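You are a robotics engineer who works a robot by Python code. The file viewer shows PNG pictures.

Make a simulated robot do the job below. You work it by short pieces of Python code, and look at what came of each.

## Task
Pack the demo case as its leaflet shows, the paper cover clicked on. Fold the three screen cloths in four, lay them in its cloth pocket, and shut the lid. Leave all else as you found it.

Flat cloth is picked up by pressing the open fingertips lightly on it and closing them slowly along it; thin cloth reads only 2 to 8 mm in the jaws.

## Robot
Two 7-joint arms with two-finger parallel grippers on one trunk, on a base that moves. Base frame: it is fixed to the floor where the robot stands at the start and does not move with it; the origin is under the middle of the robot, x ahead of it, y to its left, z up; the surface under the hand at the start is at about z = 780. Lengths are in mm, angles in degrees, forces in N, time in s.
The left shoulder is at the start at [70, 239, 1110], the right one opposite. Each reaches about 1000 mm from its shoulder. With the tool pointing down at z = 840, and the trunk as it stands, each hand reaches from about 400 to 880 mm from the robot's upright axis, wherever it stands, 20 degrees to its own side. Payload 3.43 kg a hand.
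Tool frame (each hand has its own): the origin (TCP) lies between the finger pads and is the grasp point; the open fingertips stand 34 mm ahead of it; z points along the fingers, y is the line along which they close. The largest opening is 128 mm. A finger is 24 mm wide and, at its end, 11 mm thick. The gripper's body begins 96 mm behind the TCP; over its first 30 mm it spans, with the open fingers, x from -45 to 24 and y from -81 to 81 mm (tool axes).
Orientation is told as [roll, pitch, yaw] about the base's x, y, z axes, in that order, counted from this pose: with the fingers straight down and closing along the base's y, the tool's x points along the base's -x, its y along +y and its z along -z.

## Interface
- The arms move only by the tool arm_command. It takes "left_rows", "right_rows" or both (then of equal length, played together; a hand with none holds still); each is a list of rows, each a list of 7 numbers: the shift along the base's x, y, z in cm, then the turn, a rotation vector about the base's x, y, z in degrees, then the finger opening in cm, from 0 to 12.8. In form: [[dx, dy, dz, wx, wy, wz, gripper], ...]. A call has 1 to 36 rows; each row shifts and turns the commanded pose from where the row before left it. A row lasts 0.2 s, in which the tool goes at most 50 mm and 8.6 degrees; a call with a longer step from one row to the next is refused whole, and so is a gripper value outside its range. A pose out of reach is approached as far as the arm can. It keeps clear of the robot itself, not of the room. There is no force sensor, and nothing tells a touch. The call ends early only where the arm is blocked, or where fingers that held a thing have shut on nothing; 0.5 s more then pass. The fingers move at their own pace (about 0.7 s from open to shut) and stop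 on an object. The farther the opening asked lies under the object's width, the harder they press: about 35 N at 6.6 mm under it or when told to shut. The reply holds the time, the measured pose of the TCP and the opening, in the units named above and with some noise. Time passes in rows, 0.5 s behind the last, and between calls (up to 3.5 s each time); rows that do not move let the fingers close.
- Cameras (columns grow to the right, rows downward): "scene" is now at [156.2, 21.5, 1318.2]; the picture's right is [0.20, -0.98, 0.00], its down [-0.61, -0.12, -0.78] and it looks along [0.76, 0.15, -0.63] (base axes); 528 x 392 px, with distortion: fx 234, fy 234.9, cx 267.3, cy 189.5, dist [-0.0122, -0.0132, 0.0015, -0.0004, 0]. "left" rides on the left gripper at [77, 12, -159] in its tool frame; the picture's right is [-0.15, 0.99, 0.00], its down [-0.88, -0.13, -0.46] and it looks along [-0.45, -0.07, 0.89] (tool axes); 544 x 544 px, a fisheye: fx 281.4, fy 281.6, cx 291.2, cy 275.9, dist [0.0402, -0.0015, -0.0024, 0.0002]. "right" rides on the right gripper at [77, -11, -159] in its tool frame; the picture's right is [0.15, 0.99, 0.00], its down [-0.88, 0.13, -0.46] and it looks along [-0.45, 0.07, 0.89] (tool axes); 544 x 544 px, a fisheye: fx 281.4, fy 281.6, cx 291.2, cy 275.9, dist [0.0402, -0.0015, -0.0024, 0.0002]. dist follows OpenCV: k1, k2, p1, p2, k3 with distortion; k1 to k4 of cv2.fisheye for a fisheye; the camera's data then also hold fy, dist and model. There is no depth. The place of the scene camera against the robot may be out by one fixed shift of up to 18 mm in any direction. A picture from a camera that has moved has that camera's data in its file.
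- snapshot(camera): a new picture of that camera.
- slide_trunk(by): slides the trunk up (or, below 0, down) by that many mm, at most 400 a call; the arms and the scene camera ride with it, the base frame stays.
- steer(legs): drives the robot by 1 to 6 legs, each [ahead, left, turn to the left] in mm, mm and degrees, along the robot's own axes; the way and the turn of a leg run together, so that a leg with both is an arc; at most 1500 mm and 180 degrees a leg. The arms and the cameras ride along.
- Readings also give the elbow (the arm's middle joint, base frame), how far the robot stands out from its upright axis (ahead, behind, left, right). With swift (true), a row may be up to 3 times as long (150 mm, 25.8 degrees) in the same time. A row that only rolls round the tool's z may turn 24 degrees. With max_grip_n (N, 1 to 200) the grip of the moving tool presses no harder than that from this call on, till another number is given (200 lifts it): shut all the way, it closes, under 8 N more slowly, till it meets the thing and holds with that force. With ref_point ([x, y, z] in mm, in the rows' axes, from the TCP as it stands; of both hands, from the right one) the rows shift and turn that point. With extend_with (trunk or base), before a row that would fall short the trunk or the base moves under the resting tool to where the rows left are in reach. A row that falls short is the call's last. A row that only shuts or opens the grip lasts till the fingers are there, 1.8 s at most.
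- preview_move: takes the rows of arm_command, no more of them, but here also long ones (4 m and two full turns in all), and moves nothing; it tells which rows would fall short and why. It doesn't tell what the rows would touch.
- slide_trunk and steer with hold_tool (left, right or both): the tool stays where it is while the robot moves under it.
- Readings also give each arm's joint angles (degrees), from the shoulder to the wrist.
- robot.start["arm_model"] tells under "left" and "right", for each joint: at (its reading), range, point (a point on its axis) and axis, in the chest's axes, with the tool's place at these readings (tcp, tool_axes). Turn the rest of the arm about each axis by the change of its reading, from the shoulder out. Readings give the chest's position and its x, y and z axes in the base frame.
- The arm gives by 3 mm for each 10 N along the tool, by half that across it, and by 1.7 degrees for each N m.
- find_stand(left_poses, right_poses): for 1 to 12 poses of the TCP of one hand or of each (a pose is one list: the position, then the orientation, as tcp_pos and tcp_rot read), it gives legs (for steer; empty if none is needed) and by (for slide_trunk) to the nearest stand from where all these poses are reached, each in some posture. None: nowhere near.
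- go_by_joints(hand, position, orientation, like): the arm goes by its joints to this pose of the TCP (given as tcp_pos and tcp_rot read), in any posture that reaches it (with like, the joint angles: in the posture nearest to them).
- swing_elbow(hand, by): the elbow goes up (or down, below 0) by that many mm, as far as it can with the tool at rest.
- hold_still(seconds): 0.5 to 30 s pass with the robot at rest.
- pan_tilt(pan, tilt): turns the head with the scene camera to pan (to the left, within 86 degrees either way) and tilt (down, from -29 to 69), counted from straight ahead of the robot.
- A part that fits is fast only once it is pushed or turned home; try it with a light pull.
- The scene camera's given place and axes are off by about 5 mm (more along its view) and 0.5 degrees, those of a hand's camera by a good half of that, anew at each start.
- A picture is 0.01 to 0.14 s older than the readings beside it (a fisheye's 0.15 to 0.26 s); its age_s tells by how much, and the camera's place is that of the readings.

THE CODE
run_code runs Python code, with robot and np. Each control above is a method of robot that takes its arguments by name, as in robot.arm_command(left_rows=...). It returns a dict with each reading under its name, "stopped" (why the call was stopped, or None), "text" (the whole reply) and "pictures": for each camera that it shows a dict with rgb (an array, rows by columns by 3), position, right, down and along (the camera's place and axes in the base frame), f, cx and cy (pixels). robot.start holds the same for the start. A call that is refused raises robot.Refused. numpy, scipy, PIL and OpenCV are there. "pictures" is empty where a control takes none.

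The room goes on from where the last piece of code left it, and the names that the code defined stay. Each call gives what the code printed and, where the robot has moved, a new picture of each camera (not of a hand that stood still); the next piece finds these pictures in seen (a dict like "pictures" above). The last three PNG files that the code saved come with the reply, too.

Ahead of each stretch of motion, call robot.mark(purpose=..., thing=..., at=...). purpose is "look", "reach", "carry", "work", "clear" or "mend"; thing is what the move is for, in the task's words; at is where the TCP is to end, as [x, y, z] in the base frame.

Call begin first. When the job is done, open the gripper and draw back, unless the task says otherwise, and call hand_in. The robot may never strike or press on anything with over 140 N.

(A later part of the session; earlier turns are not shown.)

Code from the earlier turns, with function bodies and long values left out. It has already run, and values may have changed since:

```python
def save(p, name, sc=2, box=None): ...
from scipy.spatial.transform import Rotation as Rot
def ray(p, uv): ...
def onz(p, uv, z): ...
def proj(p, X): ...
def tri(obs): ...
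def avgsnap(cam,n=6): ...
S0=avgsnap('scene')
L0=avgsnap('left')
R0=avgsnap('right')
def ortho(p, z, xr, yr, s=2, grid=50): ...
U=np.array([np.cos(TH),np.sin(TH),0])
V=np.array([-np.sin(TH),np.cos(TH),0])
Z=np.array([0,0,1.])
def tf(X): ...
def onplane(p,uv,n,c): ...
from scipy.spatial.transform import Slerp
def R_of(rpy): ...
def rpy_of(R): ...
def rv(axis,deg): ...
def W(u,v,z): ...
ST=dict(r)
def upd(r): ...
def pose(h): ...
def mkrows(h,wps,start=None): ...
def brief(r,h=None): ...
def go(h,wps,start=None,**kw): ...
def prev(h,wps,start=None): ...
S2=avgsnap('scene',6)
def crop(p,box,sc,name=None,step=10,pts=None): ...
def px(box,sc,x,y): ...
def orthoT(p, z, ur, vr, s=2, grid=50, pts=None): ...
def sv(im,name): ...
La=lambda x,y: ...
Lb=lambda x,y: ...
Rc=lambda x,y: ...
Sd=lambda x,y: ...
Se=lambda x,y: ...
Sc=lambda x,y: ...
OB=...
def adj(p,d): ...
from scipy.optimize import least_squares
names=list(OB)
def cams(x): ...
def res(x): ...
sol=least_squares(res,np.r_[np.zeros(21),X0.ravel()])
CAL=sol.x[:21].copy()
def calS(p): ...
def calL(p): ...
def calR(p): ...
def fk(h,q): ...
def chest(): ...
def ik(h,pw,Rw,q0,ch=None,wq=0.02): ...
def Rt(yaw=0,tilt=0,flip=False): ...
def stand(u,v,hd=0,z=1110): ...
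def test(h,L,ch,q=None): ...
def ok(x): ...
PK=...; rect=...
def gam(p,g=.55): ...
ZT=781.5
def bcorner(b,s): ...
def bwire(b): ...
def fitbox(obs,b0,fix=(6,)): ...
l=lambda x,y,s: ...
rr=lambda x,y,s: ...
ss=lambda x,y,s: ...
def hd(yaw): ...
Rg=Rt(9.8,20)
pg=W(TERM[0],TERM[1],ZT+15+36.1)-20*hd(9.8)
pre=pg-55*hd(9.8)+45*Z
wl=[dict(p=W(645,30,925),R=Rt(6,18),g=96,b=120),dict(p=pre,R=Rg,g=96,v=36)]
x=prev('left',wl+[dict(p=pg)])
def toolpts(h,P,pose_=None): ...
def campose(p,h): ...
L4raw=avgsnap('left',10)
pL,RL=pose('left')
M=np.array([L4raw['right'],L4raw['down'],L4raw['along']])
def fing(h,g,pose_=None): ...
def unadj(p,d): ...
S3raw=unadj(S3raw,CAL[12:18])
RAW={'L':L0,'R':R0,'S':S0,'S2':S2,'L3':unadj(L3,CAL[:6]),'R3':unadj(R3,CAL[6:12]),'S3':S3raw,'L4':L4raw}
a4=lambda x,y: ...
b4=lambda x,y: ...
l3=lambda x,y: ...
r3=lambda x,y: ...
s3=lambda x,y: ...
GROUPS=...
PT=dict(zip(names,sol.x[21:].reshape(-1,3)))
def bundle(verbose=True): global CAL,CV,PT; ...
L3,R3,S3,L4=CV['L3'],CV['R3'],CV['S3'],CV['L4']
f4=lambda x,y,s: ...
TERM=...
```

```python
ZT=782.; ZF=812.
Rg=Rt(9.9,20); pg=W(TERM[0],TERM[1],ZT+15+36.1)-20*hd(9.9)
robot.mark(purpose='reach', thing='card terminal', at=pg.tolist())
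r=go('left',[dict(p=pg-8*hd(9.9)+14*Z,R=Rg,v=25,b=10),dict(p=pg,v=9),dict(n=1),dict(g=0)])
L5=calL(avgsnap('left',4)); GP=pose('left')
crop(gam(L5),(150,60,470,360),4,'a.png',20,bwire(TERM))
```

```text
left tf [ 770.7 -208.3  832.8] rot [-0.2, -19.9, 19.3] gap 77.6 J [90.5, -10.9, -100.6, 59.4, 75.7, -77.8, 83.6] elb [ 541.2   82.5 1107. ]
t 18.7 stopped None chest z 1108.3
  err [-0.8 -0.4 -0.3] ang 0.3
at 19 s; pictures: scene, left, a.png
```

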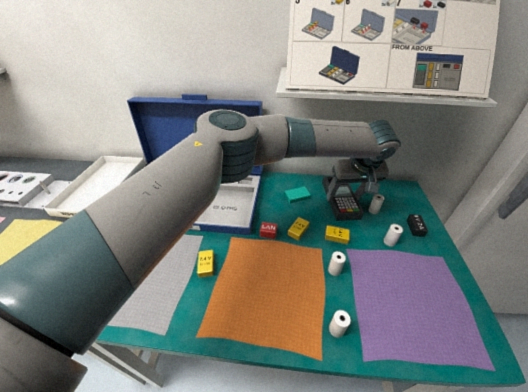

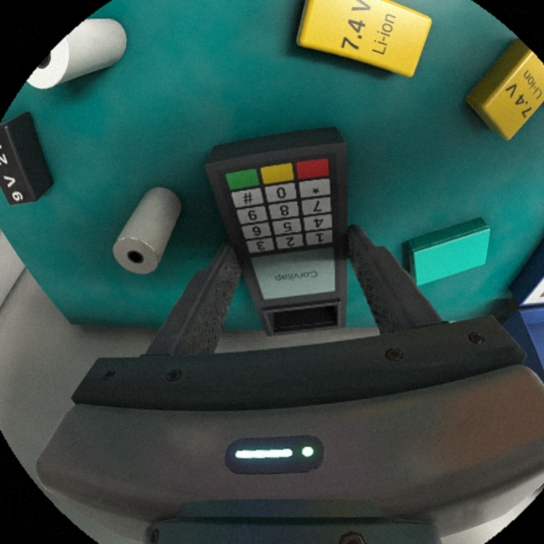

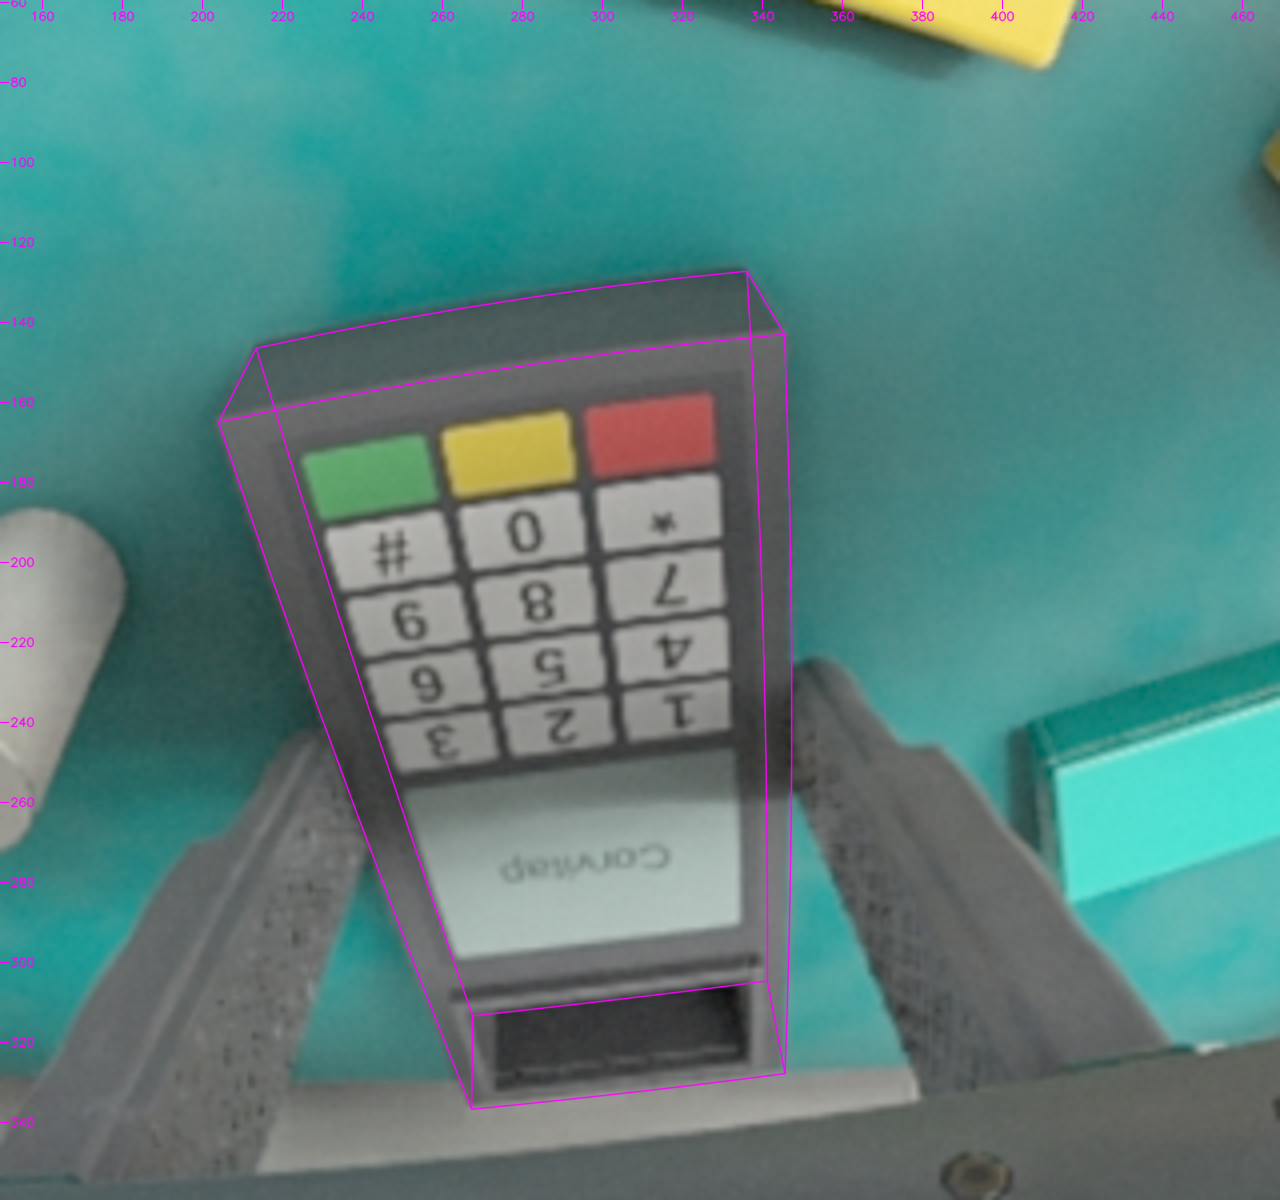

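```python
def look(h,n=8):
    rs=[robot.snapshot(camera=h) for _ in range(n)]
    ps=[q['pictures'][h] for q in rs]
    p=dict(ps[-1]); p['rgb']=np.clip(np.mean([q['rgb'].astype(float) for q in ps],0)+.5,0,255).astype(np.uint8)
    for k in ('position','right','down','along'): p[k]=np.mean([q[k] for q in ps],0)
    if h+'_tcp_pos' in rs[0]:
        ST[h+'_tcp_pos']=np.mean([q[h+'_tcp_pos'] for q in rs],0); ST[h+'_tcp_rot']=rpy_of(Rot.from_matrix([R_of(q[h+'_tcp_rot']) for q in rs]).mean().as_matrix())
    else: print('no readings')
    q=(calL if h=='left' else calR)(p); q['raw']=p; q['pose']=pose(h); return q
L5=look('left'); GP=pose('left'); print(tf(GP[0]),rpy_of(GP[1]))
def inhand(b,gp):
    c=W(b[0],b[1],b[6]); Ro=rv(Z,b[2]); return gp[1].T@(c-gp[0]), gp[1].T@Ro
def toolfor(ih,u,v,zb,yaw):
    R=rv(Z,yaw)@ih[1].T; return W(u,v,zb)-R@ih[0], R
TERM[6]=ZT; TERM[5]=30
IH=inhand(TERM,GP)
pa,Ra=toolfor(IH,732.8,424.7,ZF+12,0)
pg,Rg=GP
wl=[dict(p=pg+30*Z-10*hd(10),v=15,b=15),dict(p=pg+62*Z-85*hd(10),v=30,b=40),dict(p=W(690,330,900),R=Ra,b=60),dict(p=pa+12*Z,v=30,b=10),dict(p=pa,v=12)]
x=prev('left',wl)
if ok(x):
    robot.mark(purpose='carry', thing='card terminal', at=(pa-26*Z).tolist())
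    r=go('left',wl)
    L6=look('left')
    def held(ih,b,ps):
        c=ps[0]+ps[1]@ih[0]; Ro=ps[1]@ih[1]; L,Wd,H=b[3:6]
        cn=lambda s: c+Ro@(U*s[0]*L/2+V*s[1]*Wd/2+Z*H*s[2])
        lo=[cn((i,j,0)) for i,j in[(1,1),(1,-1),(-1,-1),(-1,1),(1,1)]]; hi=[cn((i,j,1)) for i,j in[(1,1),(1,-1),(-1,-1),(-1,1),(1,1)]]
        dens=lambda P:np.vstack([np.linspace(a,c,8) for a,c in zip(P[:-1],P[1:])])
        return [dens(lo),dens(hi)]+[np.array([a,c]) for a,c in zip(lo[:4],hi[:4])]
    crop(gam(L6,.8),(150,60,470,360),4,'a.png',20,held(IH,TERM,L6['pose']))
    sv(orthoT(L6,ZF,(600,880),(250,500),4.5,20,[rect(*v) for v in PK.values()]),'b.png')
```

```text
no readings
[ 770.7 -208.3  832.8] [ -0.2 -19.9  19.3]
24 rows: every row is in reach
left tf [712.2 425.5 874.7] rot [-0.1, -19.9, 9.2] gap 77.6 J [98.3, 66.3, -103.0, 98.6, 81.3, -67.2, 34.5] elb [ 325.8  573.3 1132. ]
t 24.4 stopped None chest z 1109.7
  err [ 0.2  1.1 -0.1] ang 0.2
no readings
at 24 s; pictures: scene, left, a.png, b.png
```

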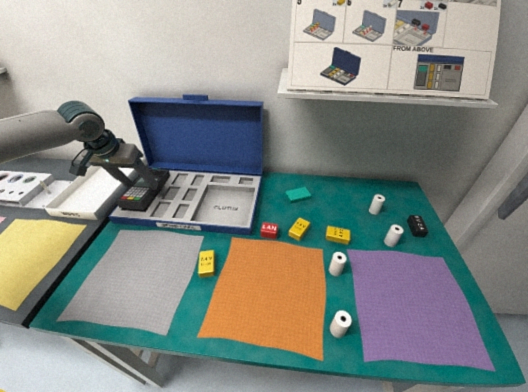

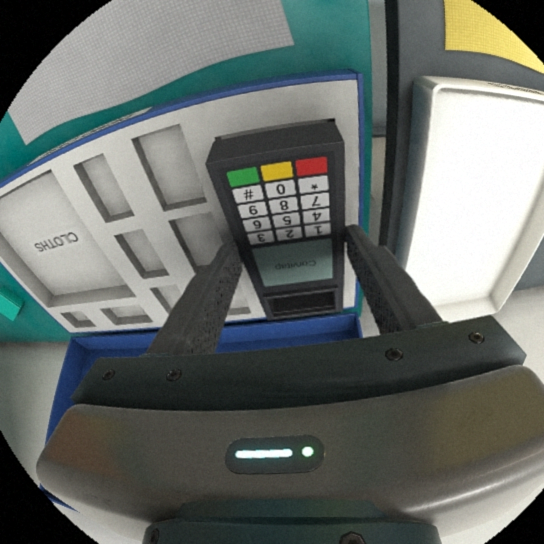

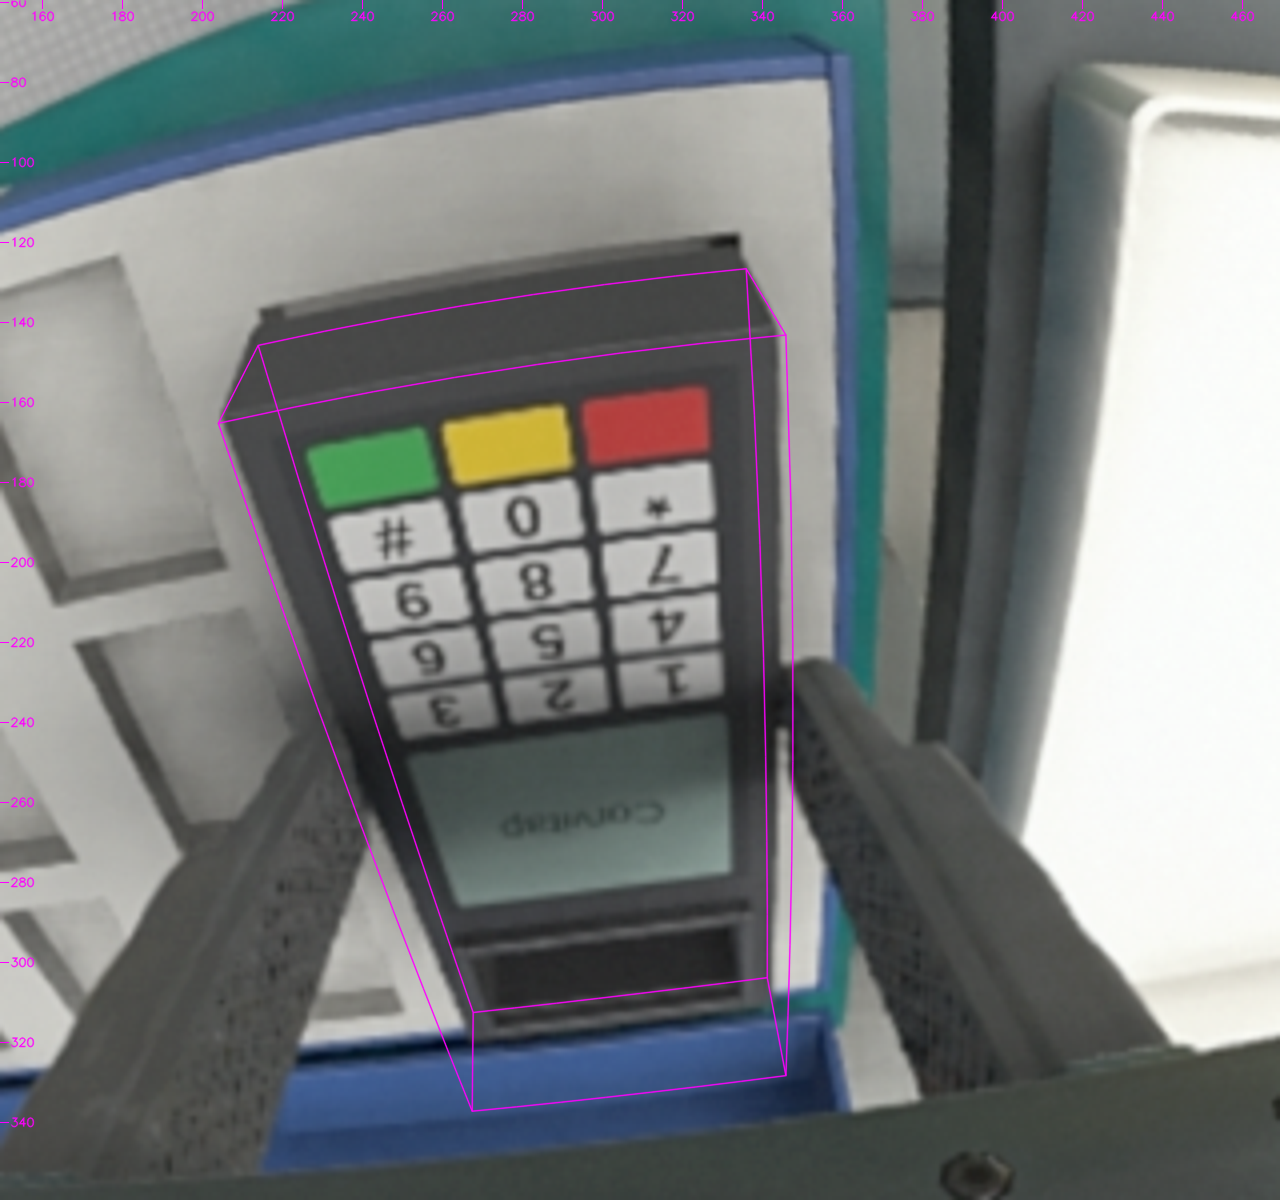

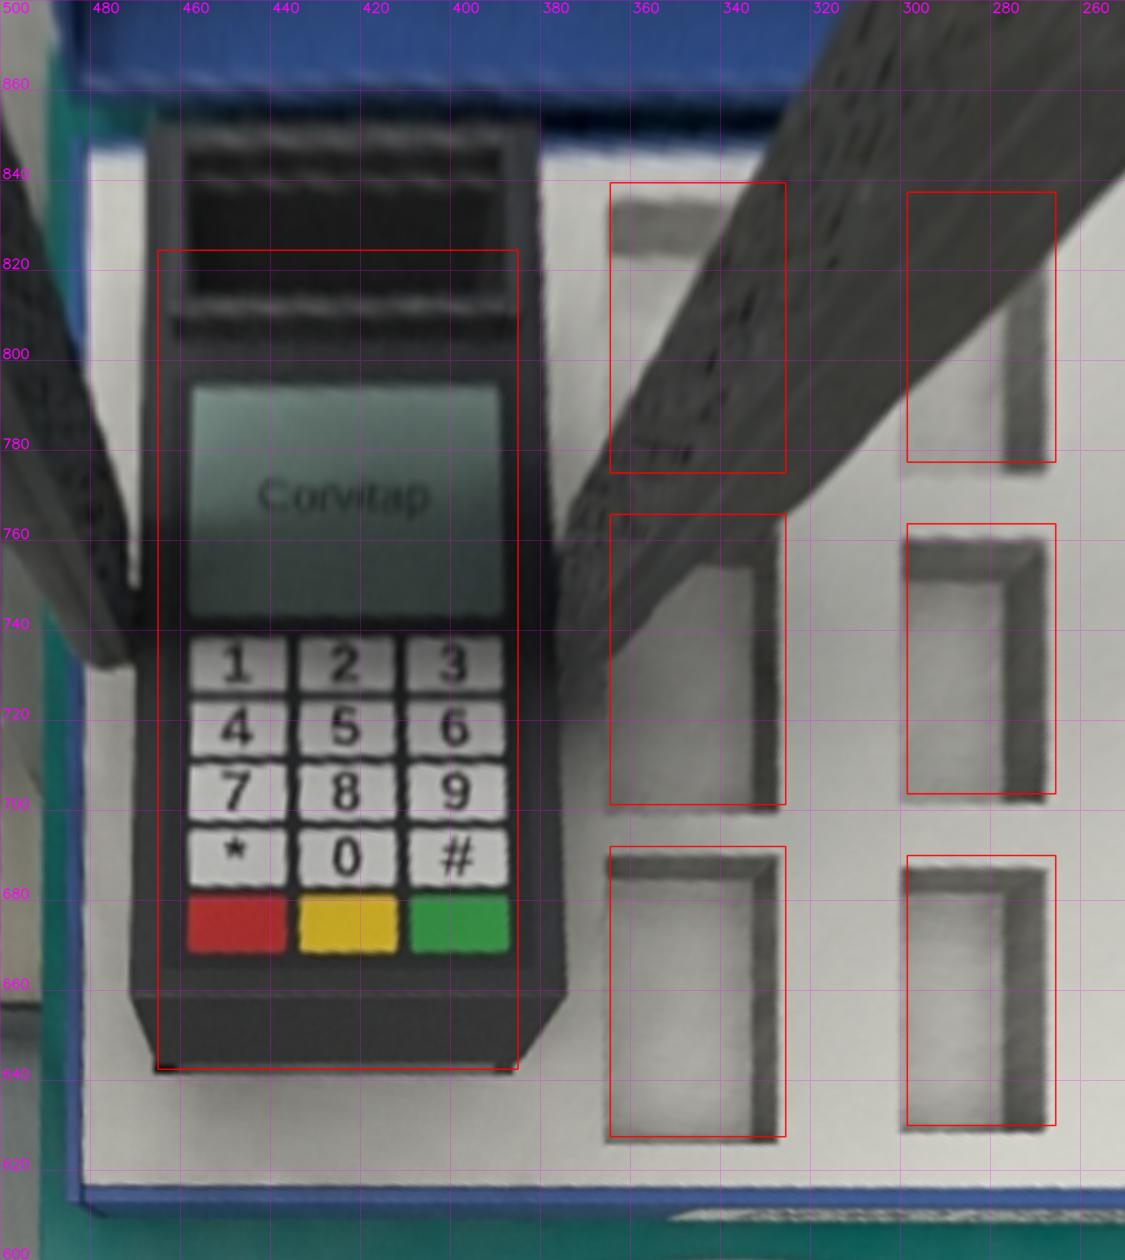

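```python
from scipy.ndimage import map_coordinates, gaussian_filter
def gray(p): return p['rgb'].astype(float).mean(2)
def samp(g,uv): return map_coordinates(g,[uv[:,1],uv[:,0]],order=1,mode='nearest')
# template on the terminal top from L5
aa,bb_=np.meshgrid(np.arange(-82,42,.6),np.arange(-34,34,.6),indexing='ij')
def termpts(x,a,b,h):
    Ro=rv(Z,x[5])@rv(V,x[4])@rv(U,x[3]); return W(*x[:3])+(np.outer(a.ravel(),U)+np.outer(b.ravel(),V)+h*Z)@Ro.T
x5=np.array([TERM[0],TERM[1],ZT,0,0,TERM[2]])
def nrm(I,s):
    I=np.log(I+8); I=gaussian_filter(I,s)-gaussian_filter(I,s+7); return I/I.std()
T5=samp(gray(L5),proj(L5,termpts(x5,aa,bb_,30))).reshape(aa.shape)
def fitterm(p,x0):
    g=gray(p); x=np.array(x0,float)
    for s in (5,3,1.5,1):
        Tn=nrm(T5,s)
        f=lambda x:(nrm(samp(g,proj(p,termpts(x,aa,bb_,30))).reshape(aa.shape),s)-Tn)[6:-6,6:-6].ravel()
        so=least_squares(f,x,diff_step=None,x_scale=1.,jac=lambda x:np.stack([(f(x+d)-f(x-d))/.2 for d in np.eye(6)*.1],1),max_nfev=25); x=so.x
    print('pose',np.round(x,2).tolist(),'rms %.2f'%np.sqrt(np.mean(so.fun**2))); return x
x6=fitterm(L6,[730,425,818,0,5,0])
def twire(x):
    o=[]
    for h in(0,30):
        P=np.array([(89,38.5),(89,-38.5),(-89,-38.5),(-89,38.5),(89,38.5)]); P=np.vstack([np.linspace(a,c,8) for a,c in zip(P[:-1],P[1:])]); o.append(termpts(x,P[:,0],P[:,1],h))
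    return o
print(tf(termpts(x6,np.array([89,89,-89,-89]),np.array([38.5,-38.5,-38.5,38.5]),0)))
crop(gam(L6,.7),(190,100,380,340),5,'a.png',20,twire(x6))
S6=calS(avgsnap('scene')); crop(gam(S6,.7),(95,150,195,235),12,'b.png',10,twire(x6))
print(robot.snapshot(camera='left').keys())
```

```text
pose [730.54, 425.67, 812.6, -0.06, 5.29, 0.05] rms 0.19
[[819.1 464.3 804.4]
 [819.2 387.3 804.4]
 [642.  387.1 820.8]
 [641.9 464.1 820.8]]
dict_keys(['stopped', 'text', 'taken', 'pictures'])
at 24 s; pictures: a.png, b.png
```

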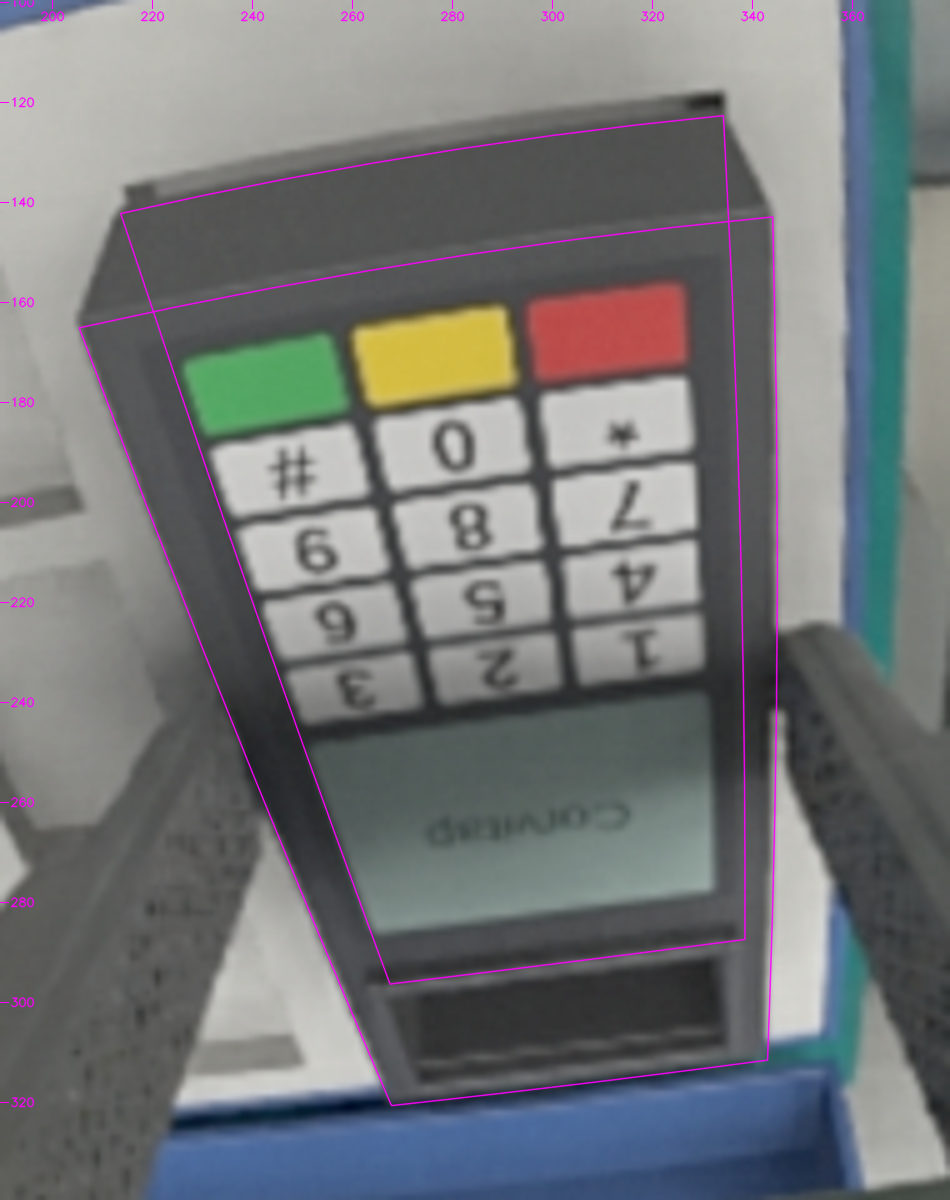

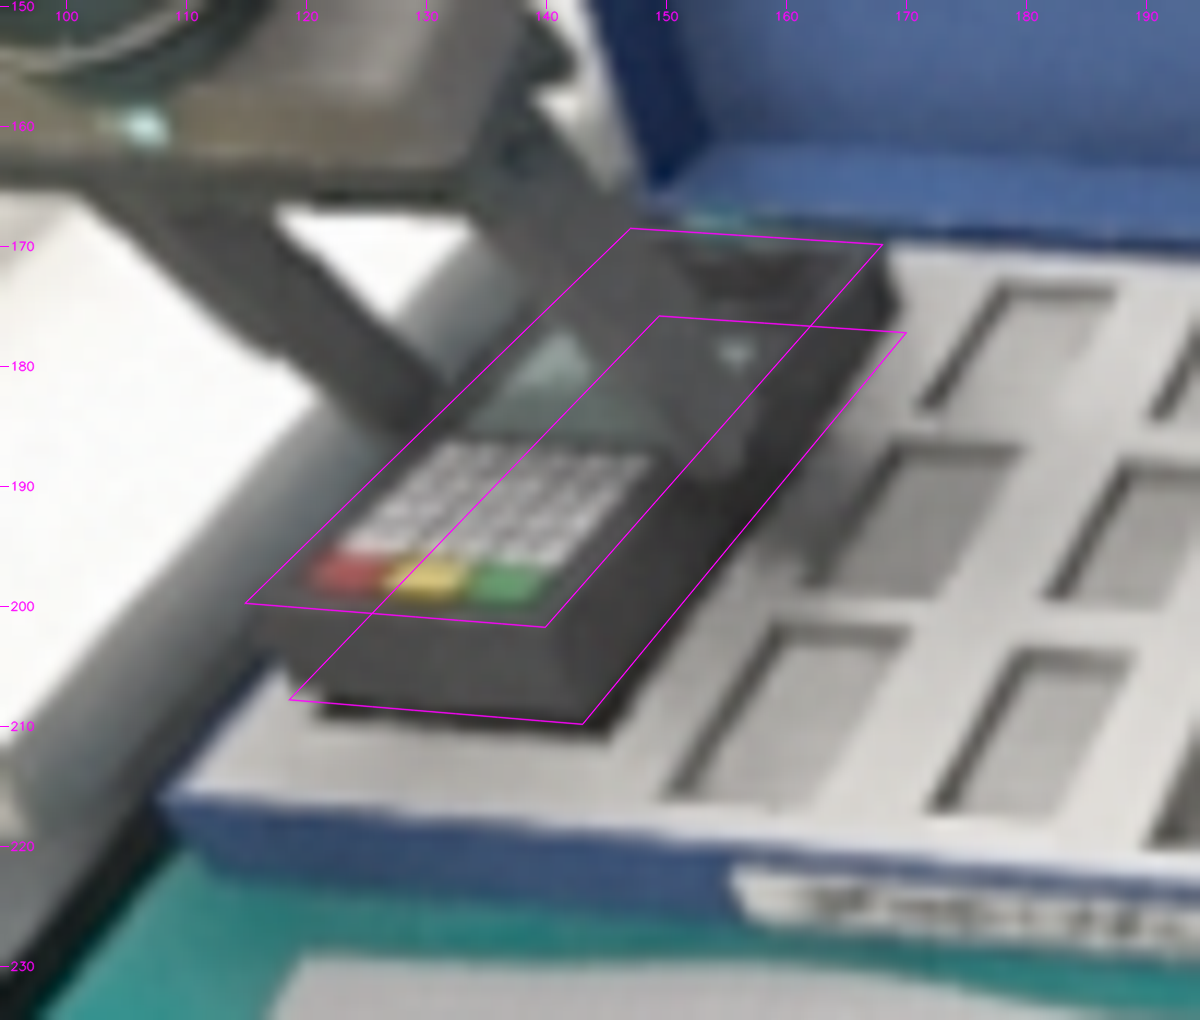

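```python
p0,R0_=pose('left')
robot.mark(purpose='carry', thing='card terminal', at=(p0-19*Z).tolist())
r=go('left',[dict(p=p0+1.6*U-4*Z,n=1),dict(p=p0+1.6*U-11*Z,v=5),dict(p=p0+.3*U-19*Z,v=4),dict(n=1),dict(g=94)])
L7=look('left'); x7=fitterm(L7,[733,425.5,795,0,0,0])
crop(gam(L7,.7),(190,100,380,340),5,'a.png',20,twire(x7))
```

```text
left tf [712.  425.1 856.1] rot [0.0, -20.2, 9.2] gap 93.6 J [96.3, 66.3, -103.3, 98.7, 79.7, -65.2, 35.2] elb [ 327.   574.1 1125. ]
t 26.2 stopped None chest z 1109.7
  err [-0.5 -0.4  0.4] ang 0.3
no readings
pose [732.87, 425.65, 793.86, 0.07, 0.05, 0.11] rms 0.19
at 26 s; pictures: scene, left, a.png
```

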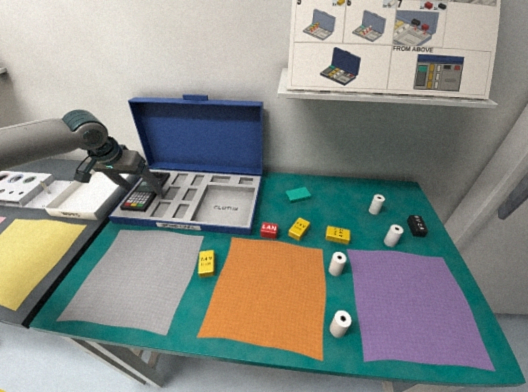

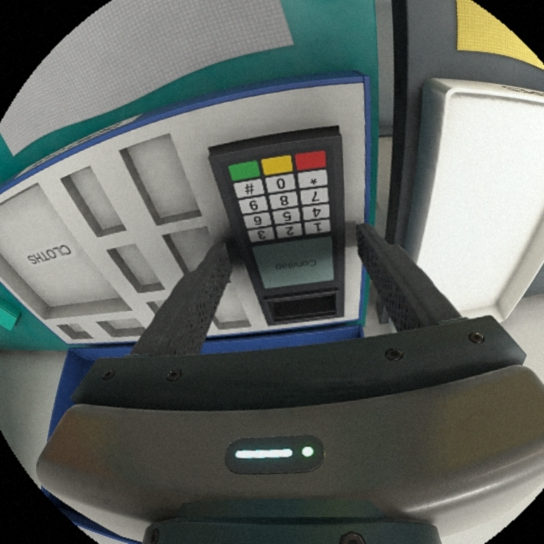

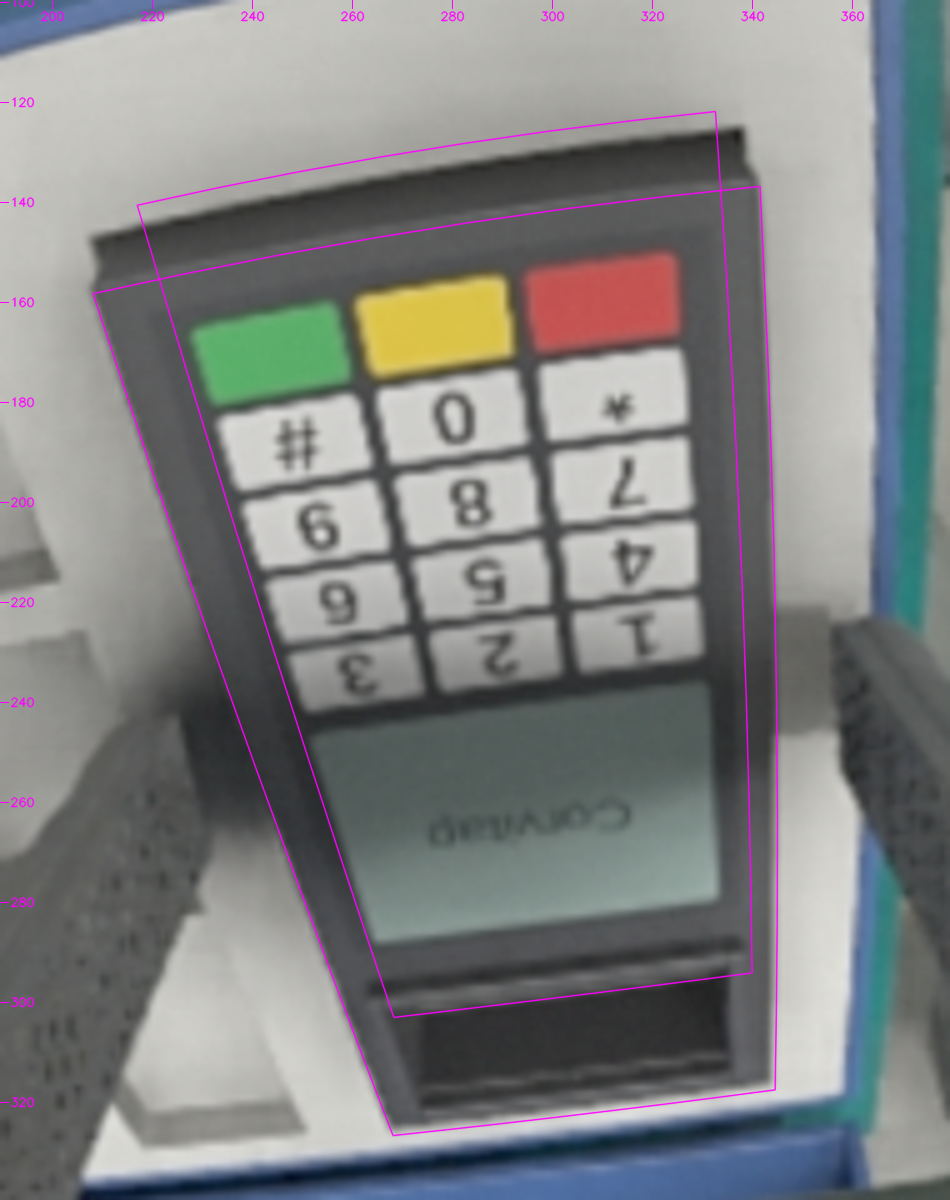

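```python
crop(gam(L7,.5),(250,275,360,335),13,'a.png',10)
crop(gam(L5,.4),(250,285,360,345),13,'b.png',10)
crop(gam(L7,.8),(0,60,400,360),4,'c.png',20)
```

```text
at 26 s; pictures: a.png, b.png, c.png
```

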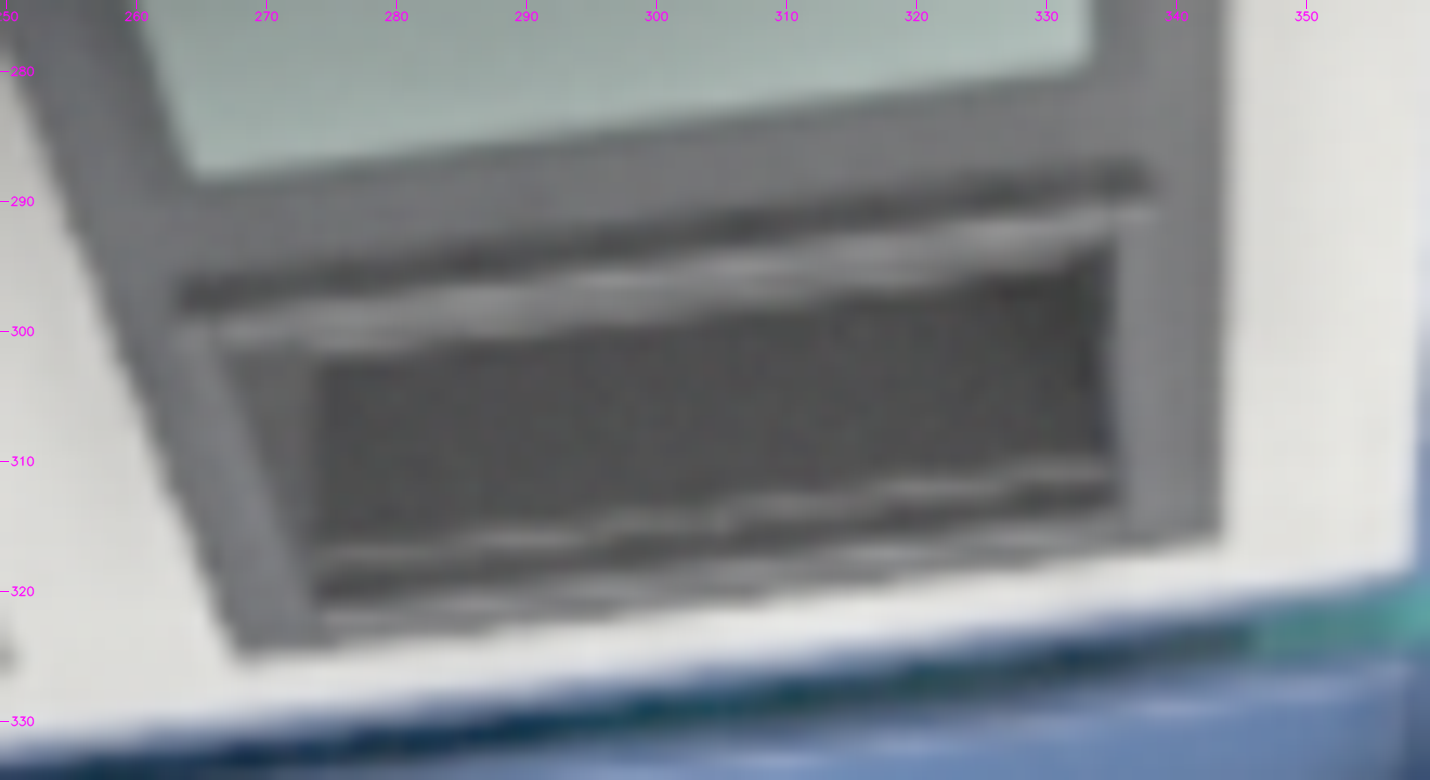

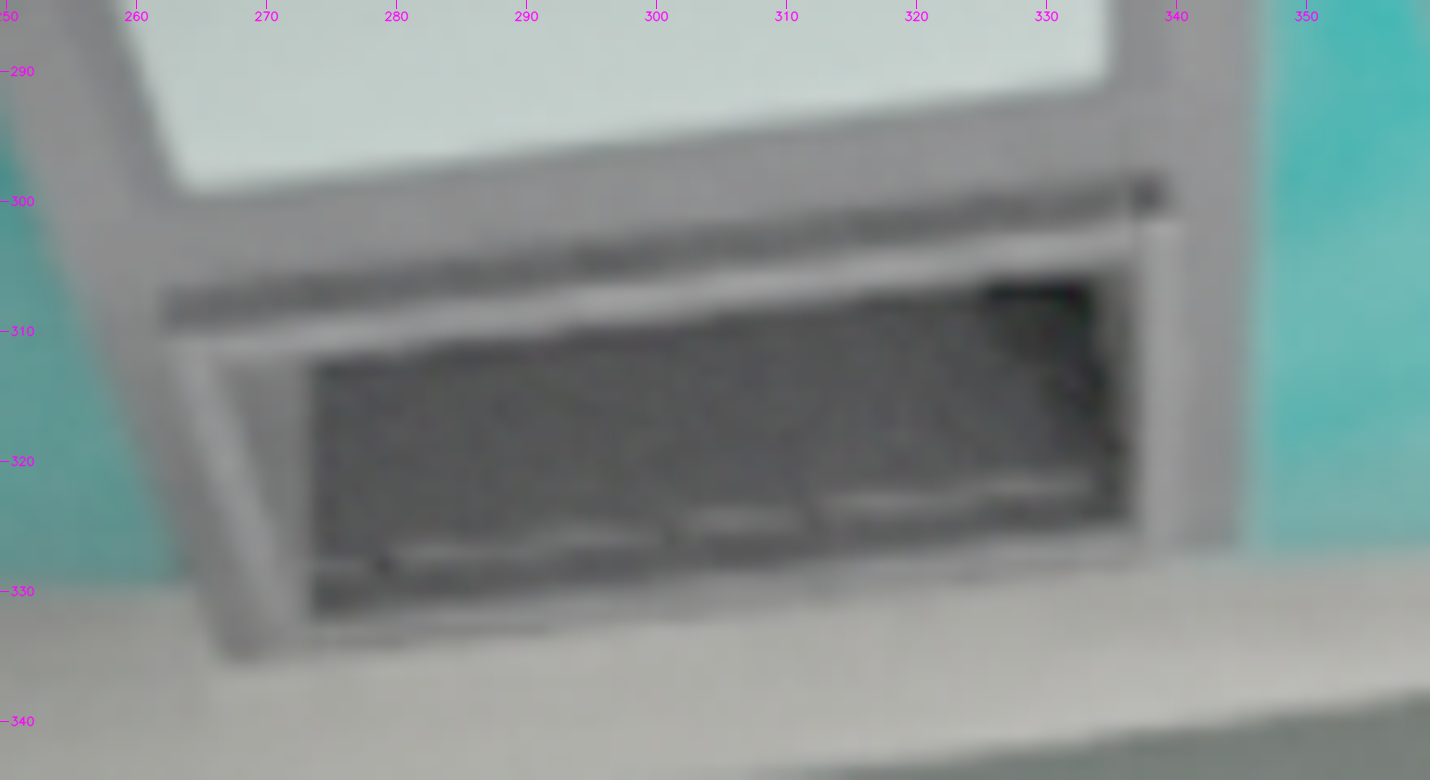

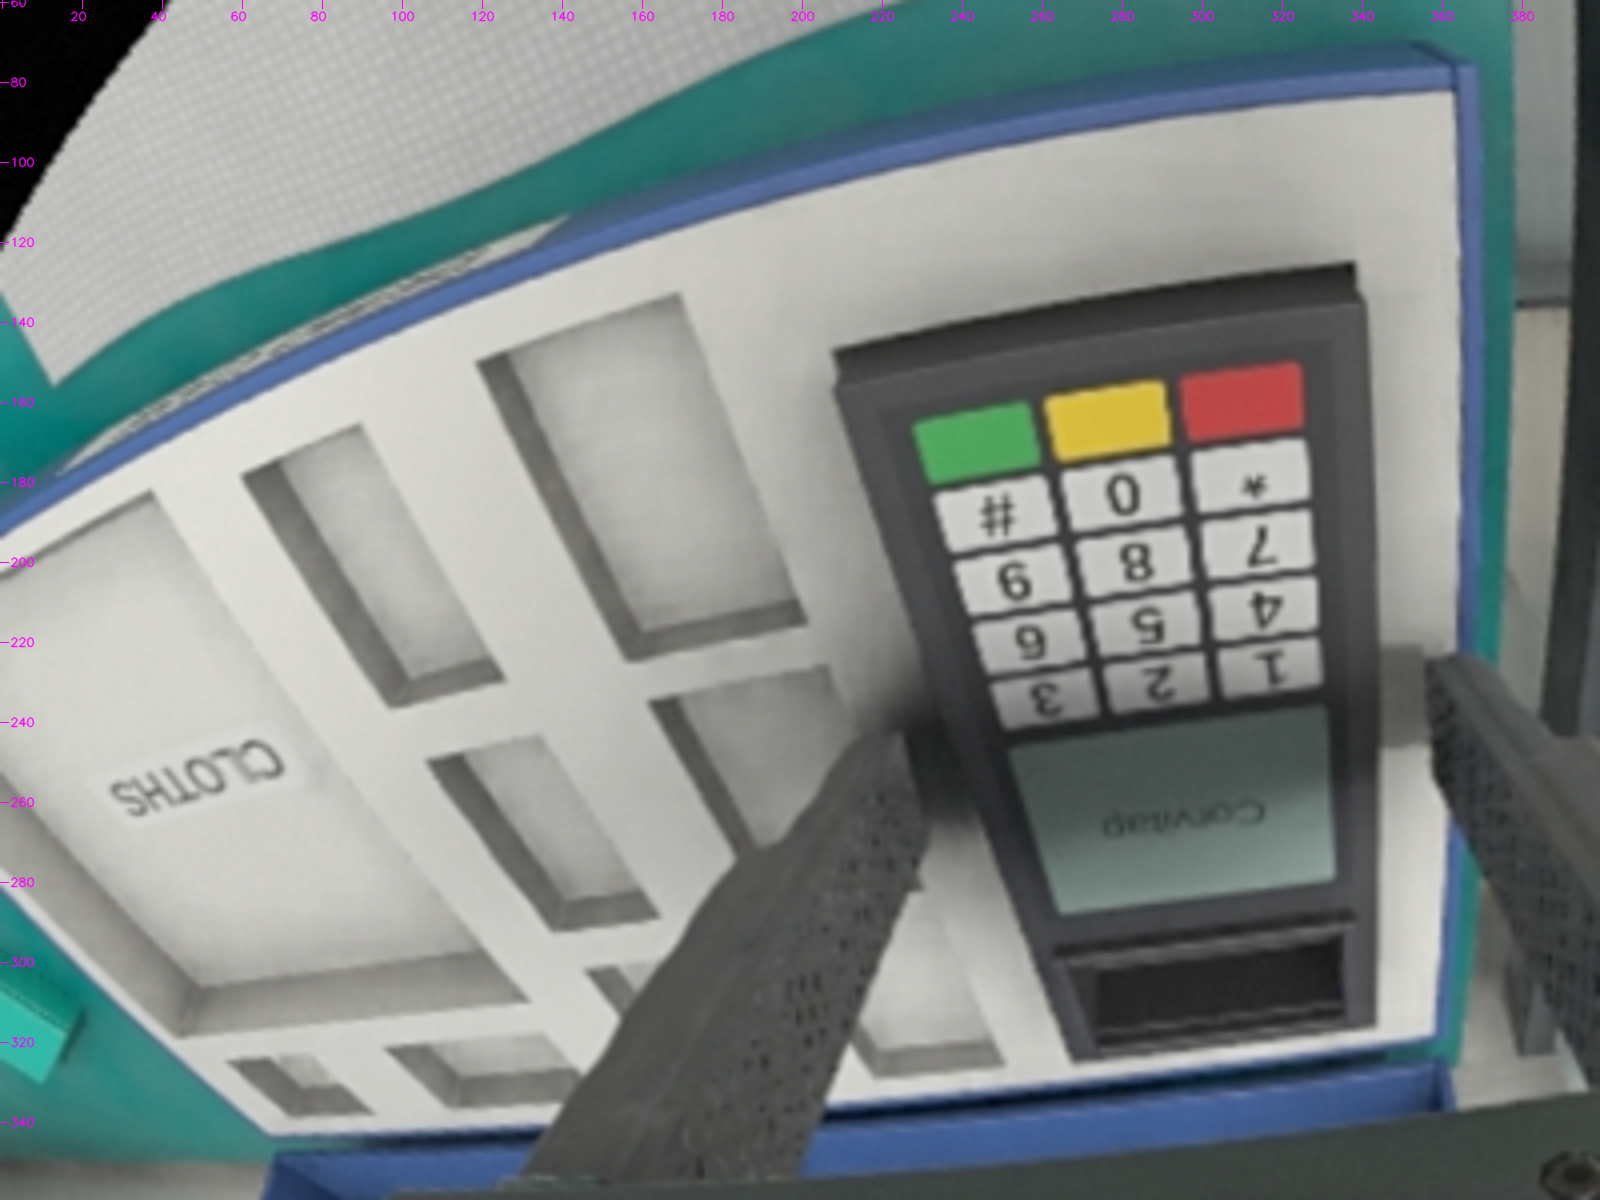

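```python
c7=lambda x,y:('L7',px((0,60),4,x,y)); RAW['L7']=L7['raw']
OB['foam_nl']+=[c7(1457,90)]; OB['foam_fr']+=[c7(270,1137)]; OB['cp_nl']+=[c7(153,490)]; OB['cp_fl']+=[c7(530,1001)]; OB['r1_nl']+=[c7(361,423)]; OB['b1_nl']+=[c7(682,291)]; OB['b3_fl']+=[c7(1007,1067)]; OB['tp_nl']+=[c7(1356,261)]; OB['gr_fr']+=[c7(53,388)]
new={'b1_fl':[La(1000,389),c7(808,625)],'b1_fr':[La(887,419),c7(627,663)],'b1_nr':[La(828,227),c7(475,362)],'r1_nr':[La(644,294),c7(241,474)],'r1_fr':[La(707,468),c7(390,709)],'r1_fl':[La(802,438),c7(506,680)],'r2_nr':[La(720,508),c7(427,761)],'r2_fr':[La(772,665),c7(553,933)],'r2_fl':[La(861,639),c7(662,917)],'lan_nr':[La(380,872),c7(226,1059)],'lan_fl':[La(519,918),c7(376,1114)],'ad_nr':[La(566,822),c7(385,1047)],'ad_fr':[La(601,897),c7(452,1109)]}
OB.update(new); GROUPS[2]+=list(new)
bundle()
L7=dict(CV['L7'],pose=L7['pose'],raw=L7['raw'])
x7=fitterm(L7,x7); zt=x7[2]+30
q=lambda x,y:px((250,275),13,x,y)
A=tf(onz(L7,q(178,280),zt)); B=tf(onz(L7,q(1150,158),zt)); print('rim foot',A,B)
A2=tf(onplane(L7,q(178,318),U,A[0])); B2=tf(onplane(L7,q(1155,200),U,B[0])); print('rim top',A2,B2)
zr=(A2[2]+B2[2])/2
for nm,p_ in [('in near R',(212,352)),('in near L',(1118,238)),('in far R',(312,608)),('in far L',(1118,508)),('out far R',(290,640)),('out far L',(1160,535))]: print(nm,tf(onz(L7,q(*p_),zr)))
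for nm,p_ in [('body far R',(232,665)),('body far L',(1222,545)),('ledge',(700,515))]: print(nm,tf(onz(L7,q(*p_),zt)))
```

```text
cost 41.09628826482858 184
[-0.39, 0.31, 2.52, -0.01, -0.07, -0.22, 1.04, -0.13, -2.2, 0.26, 0.11, -0.06, -3.33, 3.91, 0.22, -0.46, -0.01, -0.17, -4.31, 5.5, -2.8]
or_fl [602.6 117.9 783. ]
or_fr [ 591.1 -131.9  782.5]
or_nl [350.4 132.5 782.5]
or_nr [ 338.8 -117.4  782.7]
pu_fl [ 597.7 -195.8  782.8]
pu_nl [ 344.9 -194.1  782.6]
gr_fr [598.  196.6 782.6]
gr_fl [591.8 445.7 782.7]
roll1 [ 396.8 -149.6  838.2]
roll2 [ 531.7 -158.7  838.2]
roll3 [ 634.8 -319.   838.2]
roll4 [ 752.7 -302.8  838.2]
foam_nr [617.5  68.1 810.9]
foam_nl [616.3 480.8 810.9]
foam_fr [850.4  69.4 811. ]
cp_nl [625.  242.1 811. ]
cp_fl [787.5 242.3 811. ]
r1_nl [629.8 298.1 810.9]
b1_nl [626.4 364.4 810.8]
b3_fl [838.3 364.9 810.8]
tp_nl [641.3 464.7 810.9]
red_key [ 712.8 -198.   811.4]
green_key [ 719.7 -237.3  811.5]
disp_nl [ 770.3 -178.4  811.5]
disp_nr [ 780.4 -235.9  811.4]
disp_fl [ 817.4 -170.   811.6]
disp_fr [ 828.1 -227.9  811.5]
b1_fl [690.9 364.  810.9]
b1_fr [690.8 326.1 811.1]
b1_nr [626.9 325.2 810.8]
r1_nr [629.8 265.6 810.7]
r1_fr [688.7 266.4 810.9]
r1_fl [688.6 298.3 811. ]
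r2_nr [703.5 266.6 810.9]
r2_fr [762.2 266.4 810.9]
r2_fl [761.9 298.6 810.8]
lan_nr [802.3  93.6 810.8]
lan_fl [838.6 139.  810.9]
ad_nr [801.8 174.6 810.9]
ad_fr [838.2 174.8 810.8]
pose [733.34, 425.38, 793.75, 0.05, 0.02, 0.07] rms 0.19
rim foot [773.4 392.7 823.7] [773.4 457.9 823.7]
rim top [773.4 392.8 827. ] [773.4 457.7 827.3]
in near R [777.2 394.3 827.2]
in near L [777.1 455.2 827.2]
in far R [808.9 395.1 827.2]
in far L [808.5 454.7 827.2]
out far R [812.8 392.7 827.2]
out far L [812.7 457.8 827.2]
body far R [820.6 386.7 823.7]
body far L [820.3 463.  823.7]
ledge [807.7 424.3 823.7]
at 26 s; pictures: none, as the robot has not moved
```

```python
ZT=781.5; ZF=810.9
def circ(c,r,ax,n=40):
    ax=np.array(ax,float); a=np.cross(ax,U if abs(ax@U)<.9 else V); a/=np.linalg.norm(a); b=np.cross(ax,a); t=np.linspace(0,2*np.pi,n)
    return c+r*(np.outer(np.cos(t),a)+np.outer(np.sin(t),b))
def cyl(c,ax,r=15,L=57): return [circ(c+ax*L/2,r,ax),circ(c-ax*L/2,r,ax)]
CR=np.array([-4.9,0,25.4])
rc=PT['roll2'].copy(); rc[2]=ZT+28.4
Rg=Rt(-90,40); pg=rc-Rg@CR; pre=pg-45*Rg[:,2]+15*Z
p0,R0_=pose('left')
wl=[dict(p=p0+55*Z-25*U,v=30,b=30),dict(p=W(590,120,940),R=Slerp([0,1],Rot.from_matrix([R0_,Rg]))(.6).as_matrix(),g=56,b=100),dict(p=pre,R=Rg)]
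x=prev('left',wl+[dict(p=pg)])
if ok(x):
    robot.mark(purpose='reach', thing='paper roll', at=pg.tolist())
    r=go('left',wl)
    L8=look('left')
    crop(gam(L8,.9),(180,100,420,340),5,'a.png',20,cyl(rc,Z)+fing('left',58))
```

```text
19 rows: every row is in reach
left tf [ 532.  -110.1  875.8] rot [-0.4, -39.9, -80.5] gap 56.4 J [89.7, 29.5, -98.0, 122.4, 82.6, -43.4, 4.5] elb [ 515.   377.5 1101. ]
t 30.3 stopped None chest z 1106.9
  err [ 0.4 -0.3  0.1] ang 0.3
no readings
at 30 s; pictures: scene, left, a.png
```

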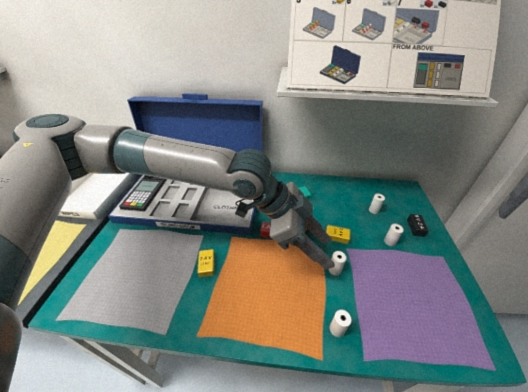

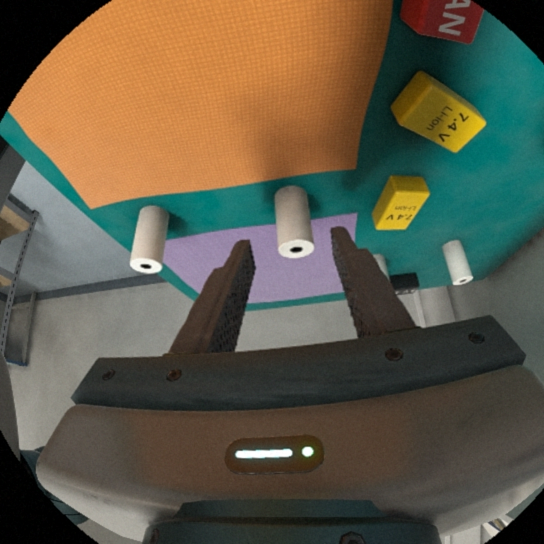

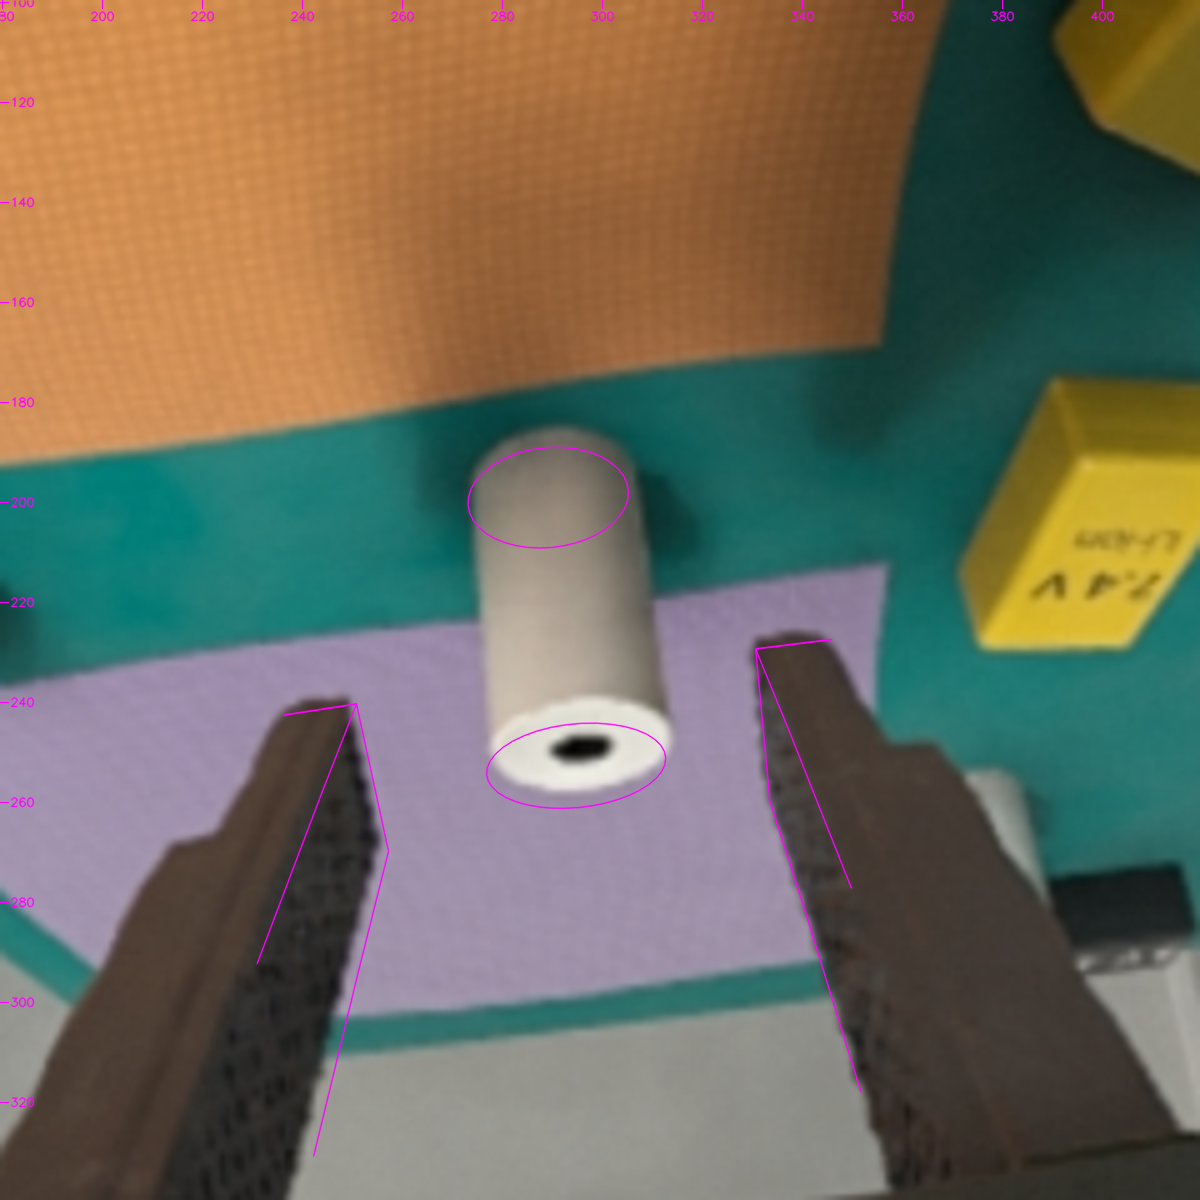

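```python
def spot(p,uv,rad=5):
    g=gray(p); u,v=int(round(uv[0])),int(round(uv[1])); w=g[v-rad:v+rad+1,u-rad:u+rad+1]; t=np.clip((np.percentile(w,85)*.8-w),0,None)
    yy,xx=np.mgrid[-rad:rad+1,-rad:rad+1]; return (u+(t*xx).sum()/t.sum(), v+(t*yy).sum()/t.sum())
crop(gam(L8,.9),(60,150,500,310),4,'a.png',20)
e8=lambda x,y:('L8',px((180,100),5,x,y))
RAW['L8']=L8['raw']
OB['roll2']+=[e8(581,748)]; OB['or_fr']+=[e8(882,345)]; OB['pu_fl']+=[e8(889,563)]
```

```text
at 30 s; pictures: a.png
```

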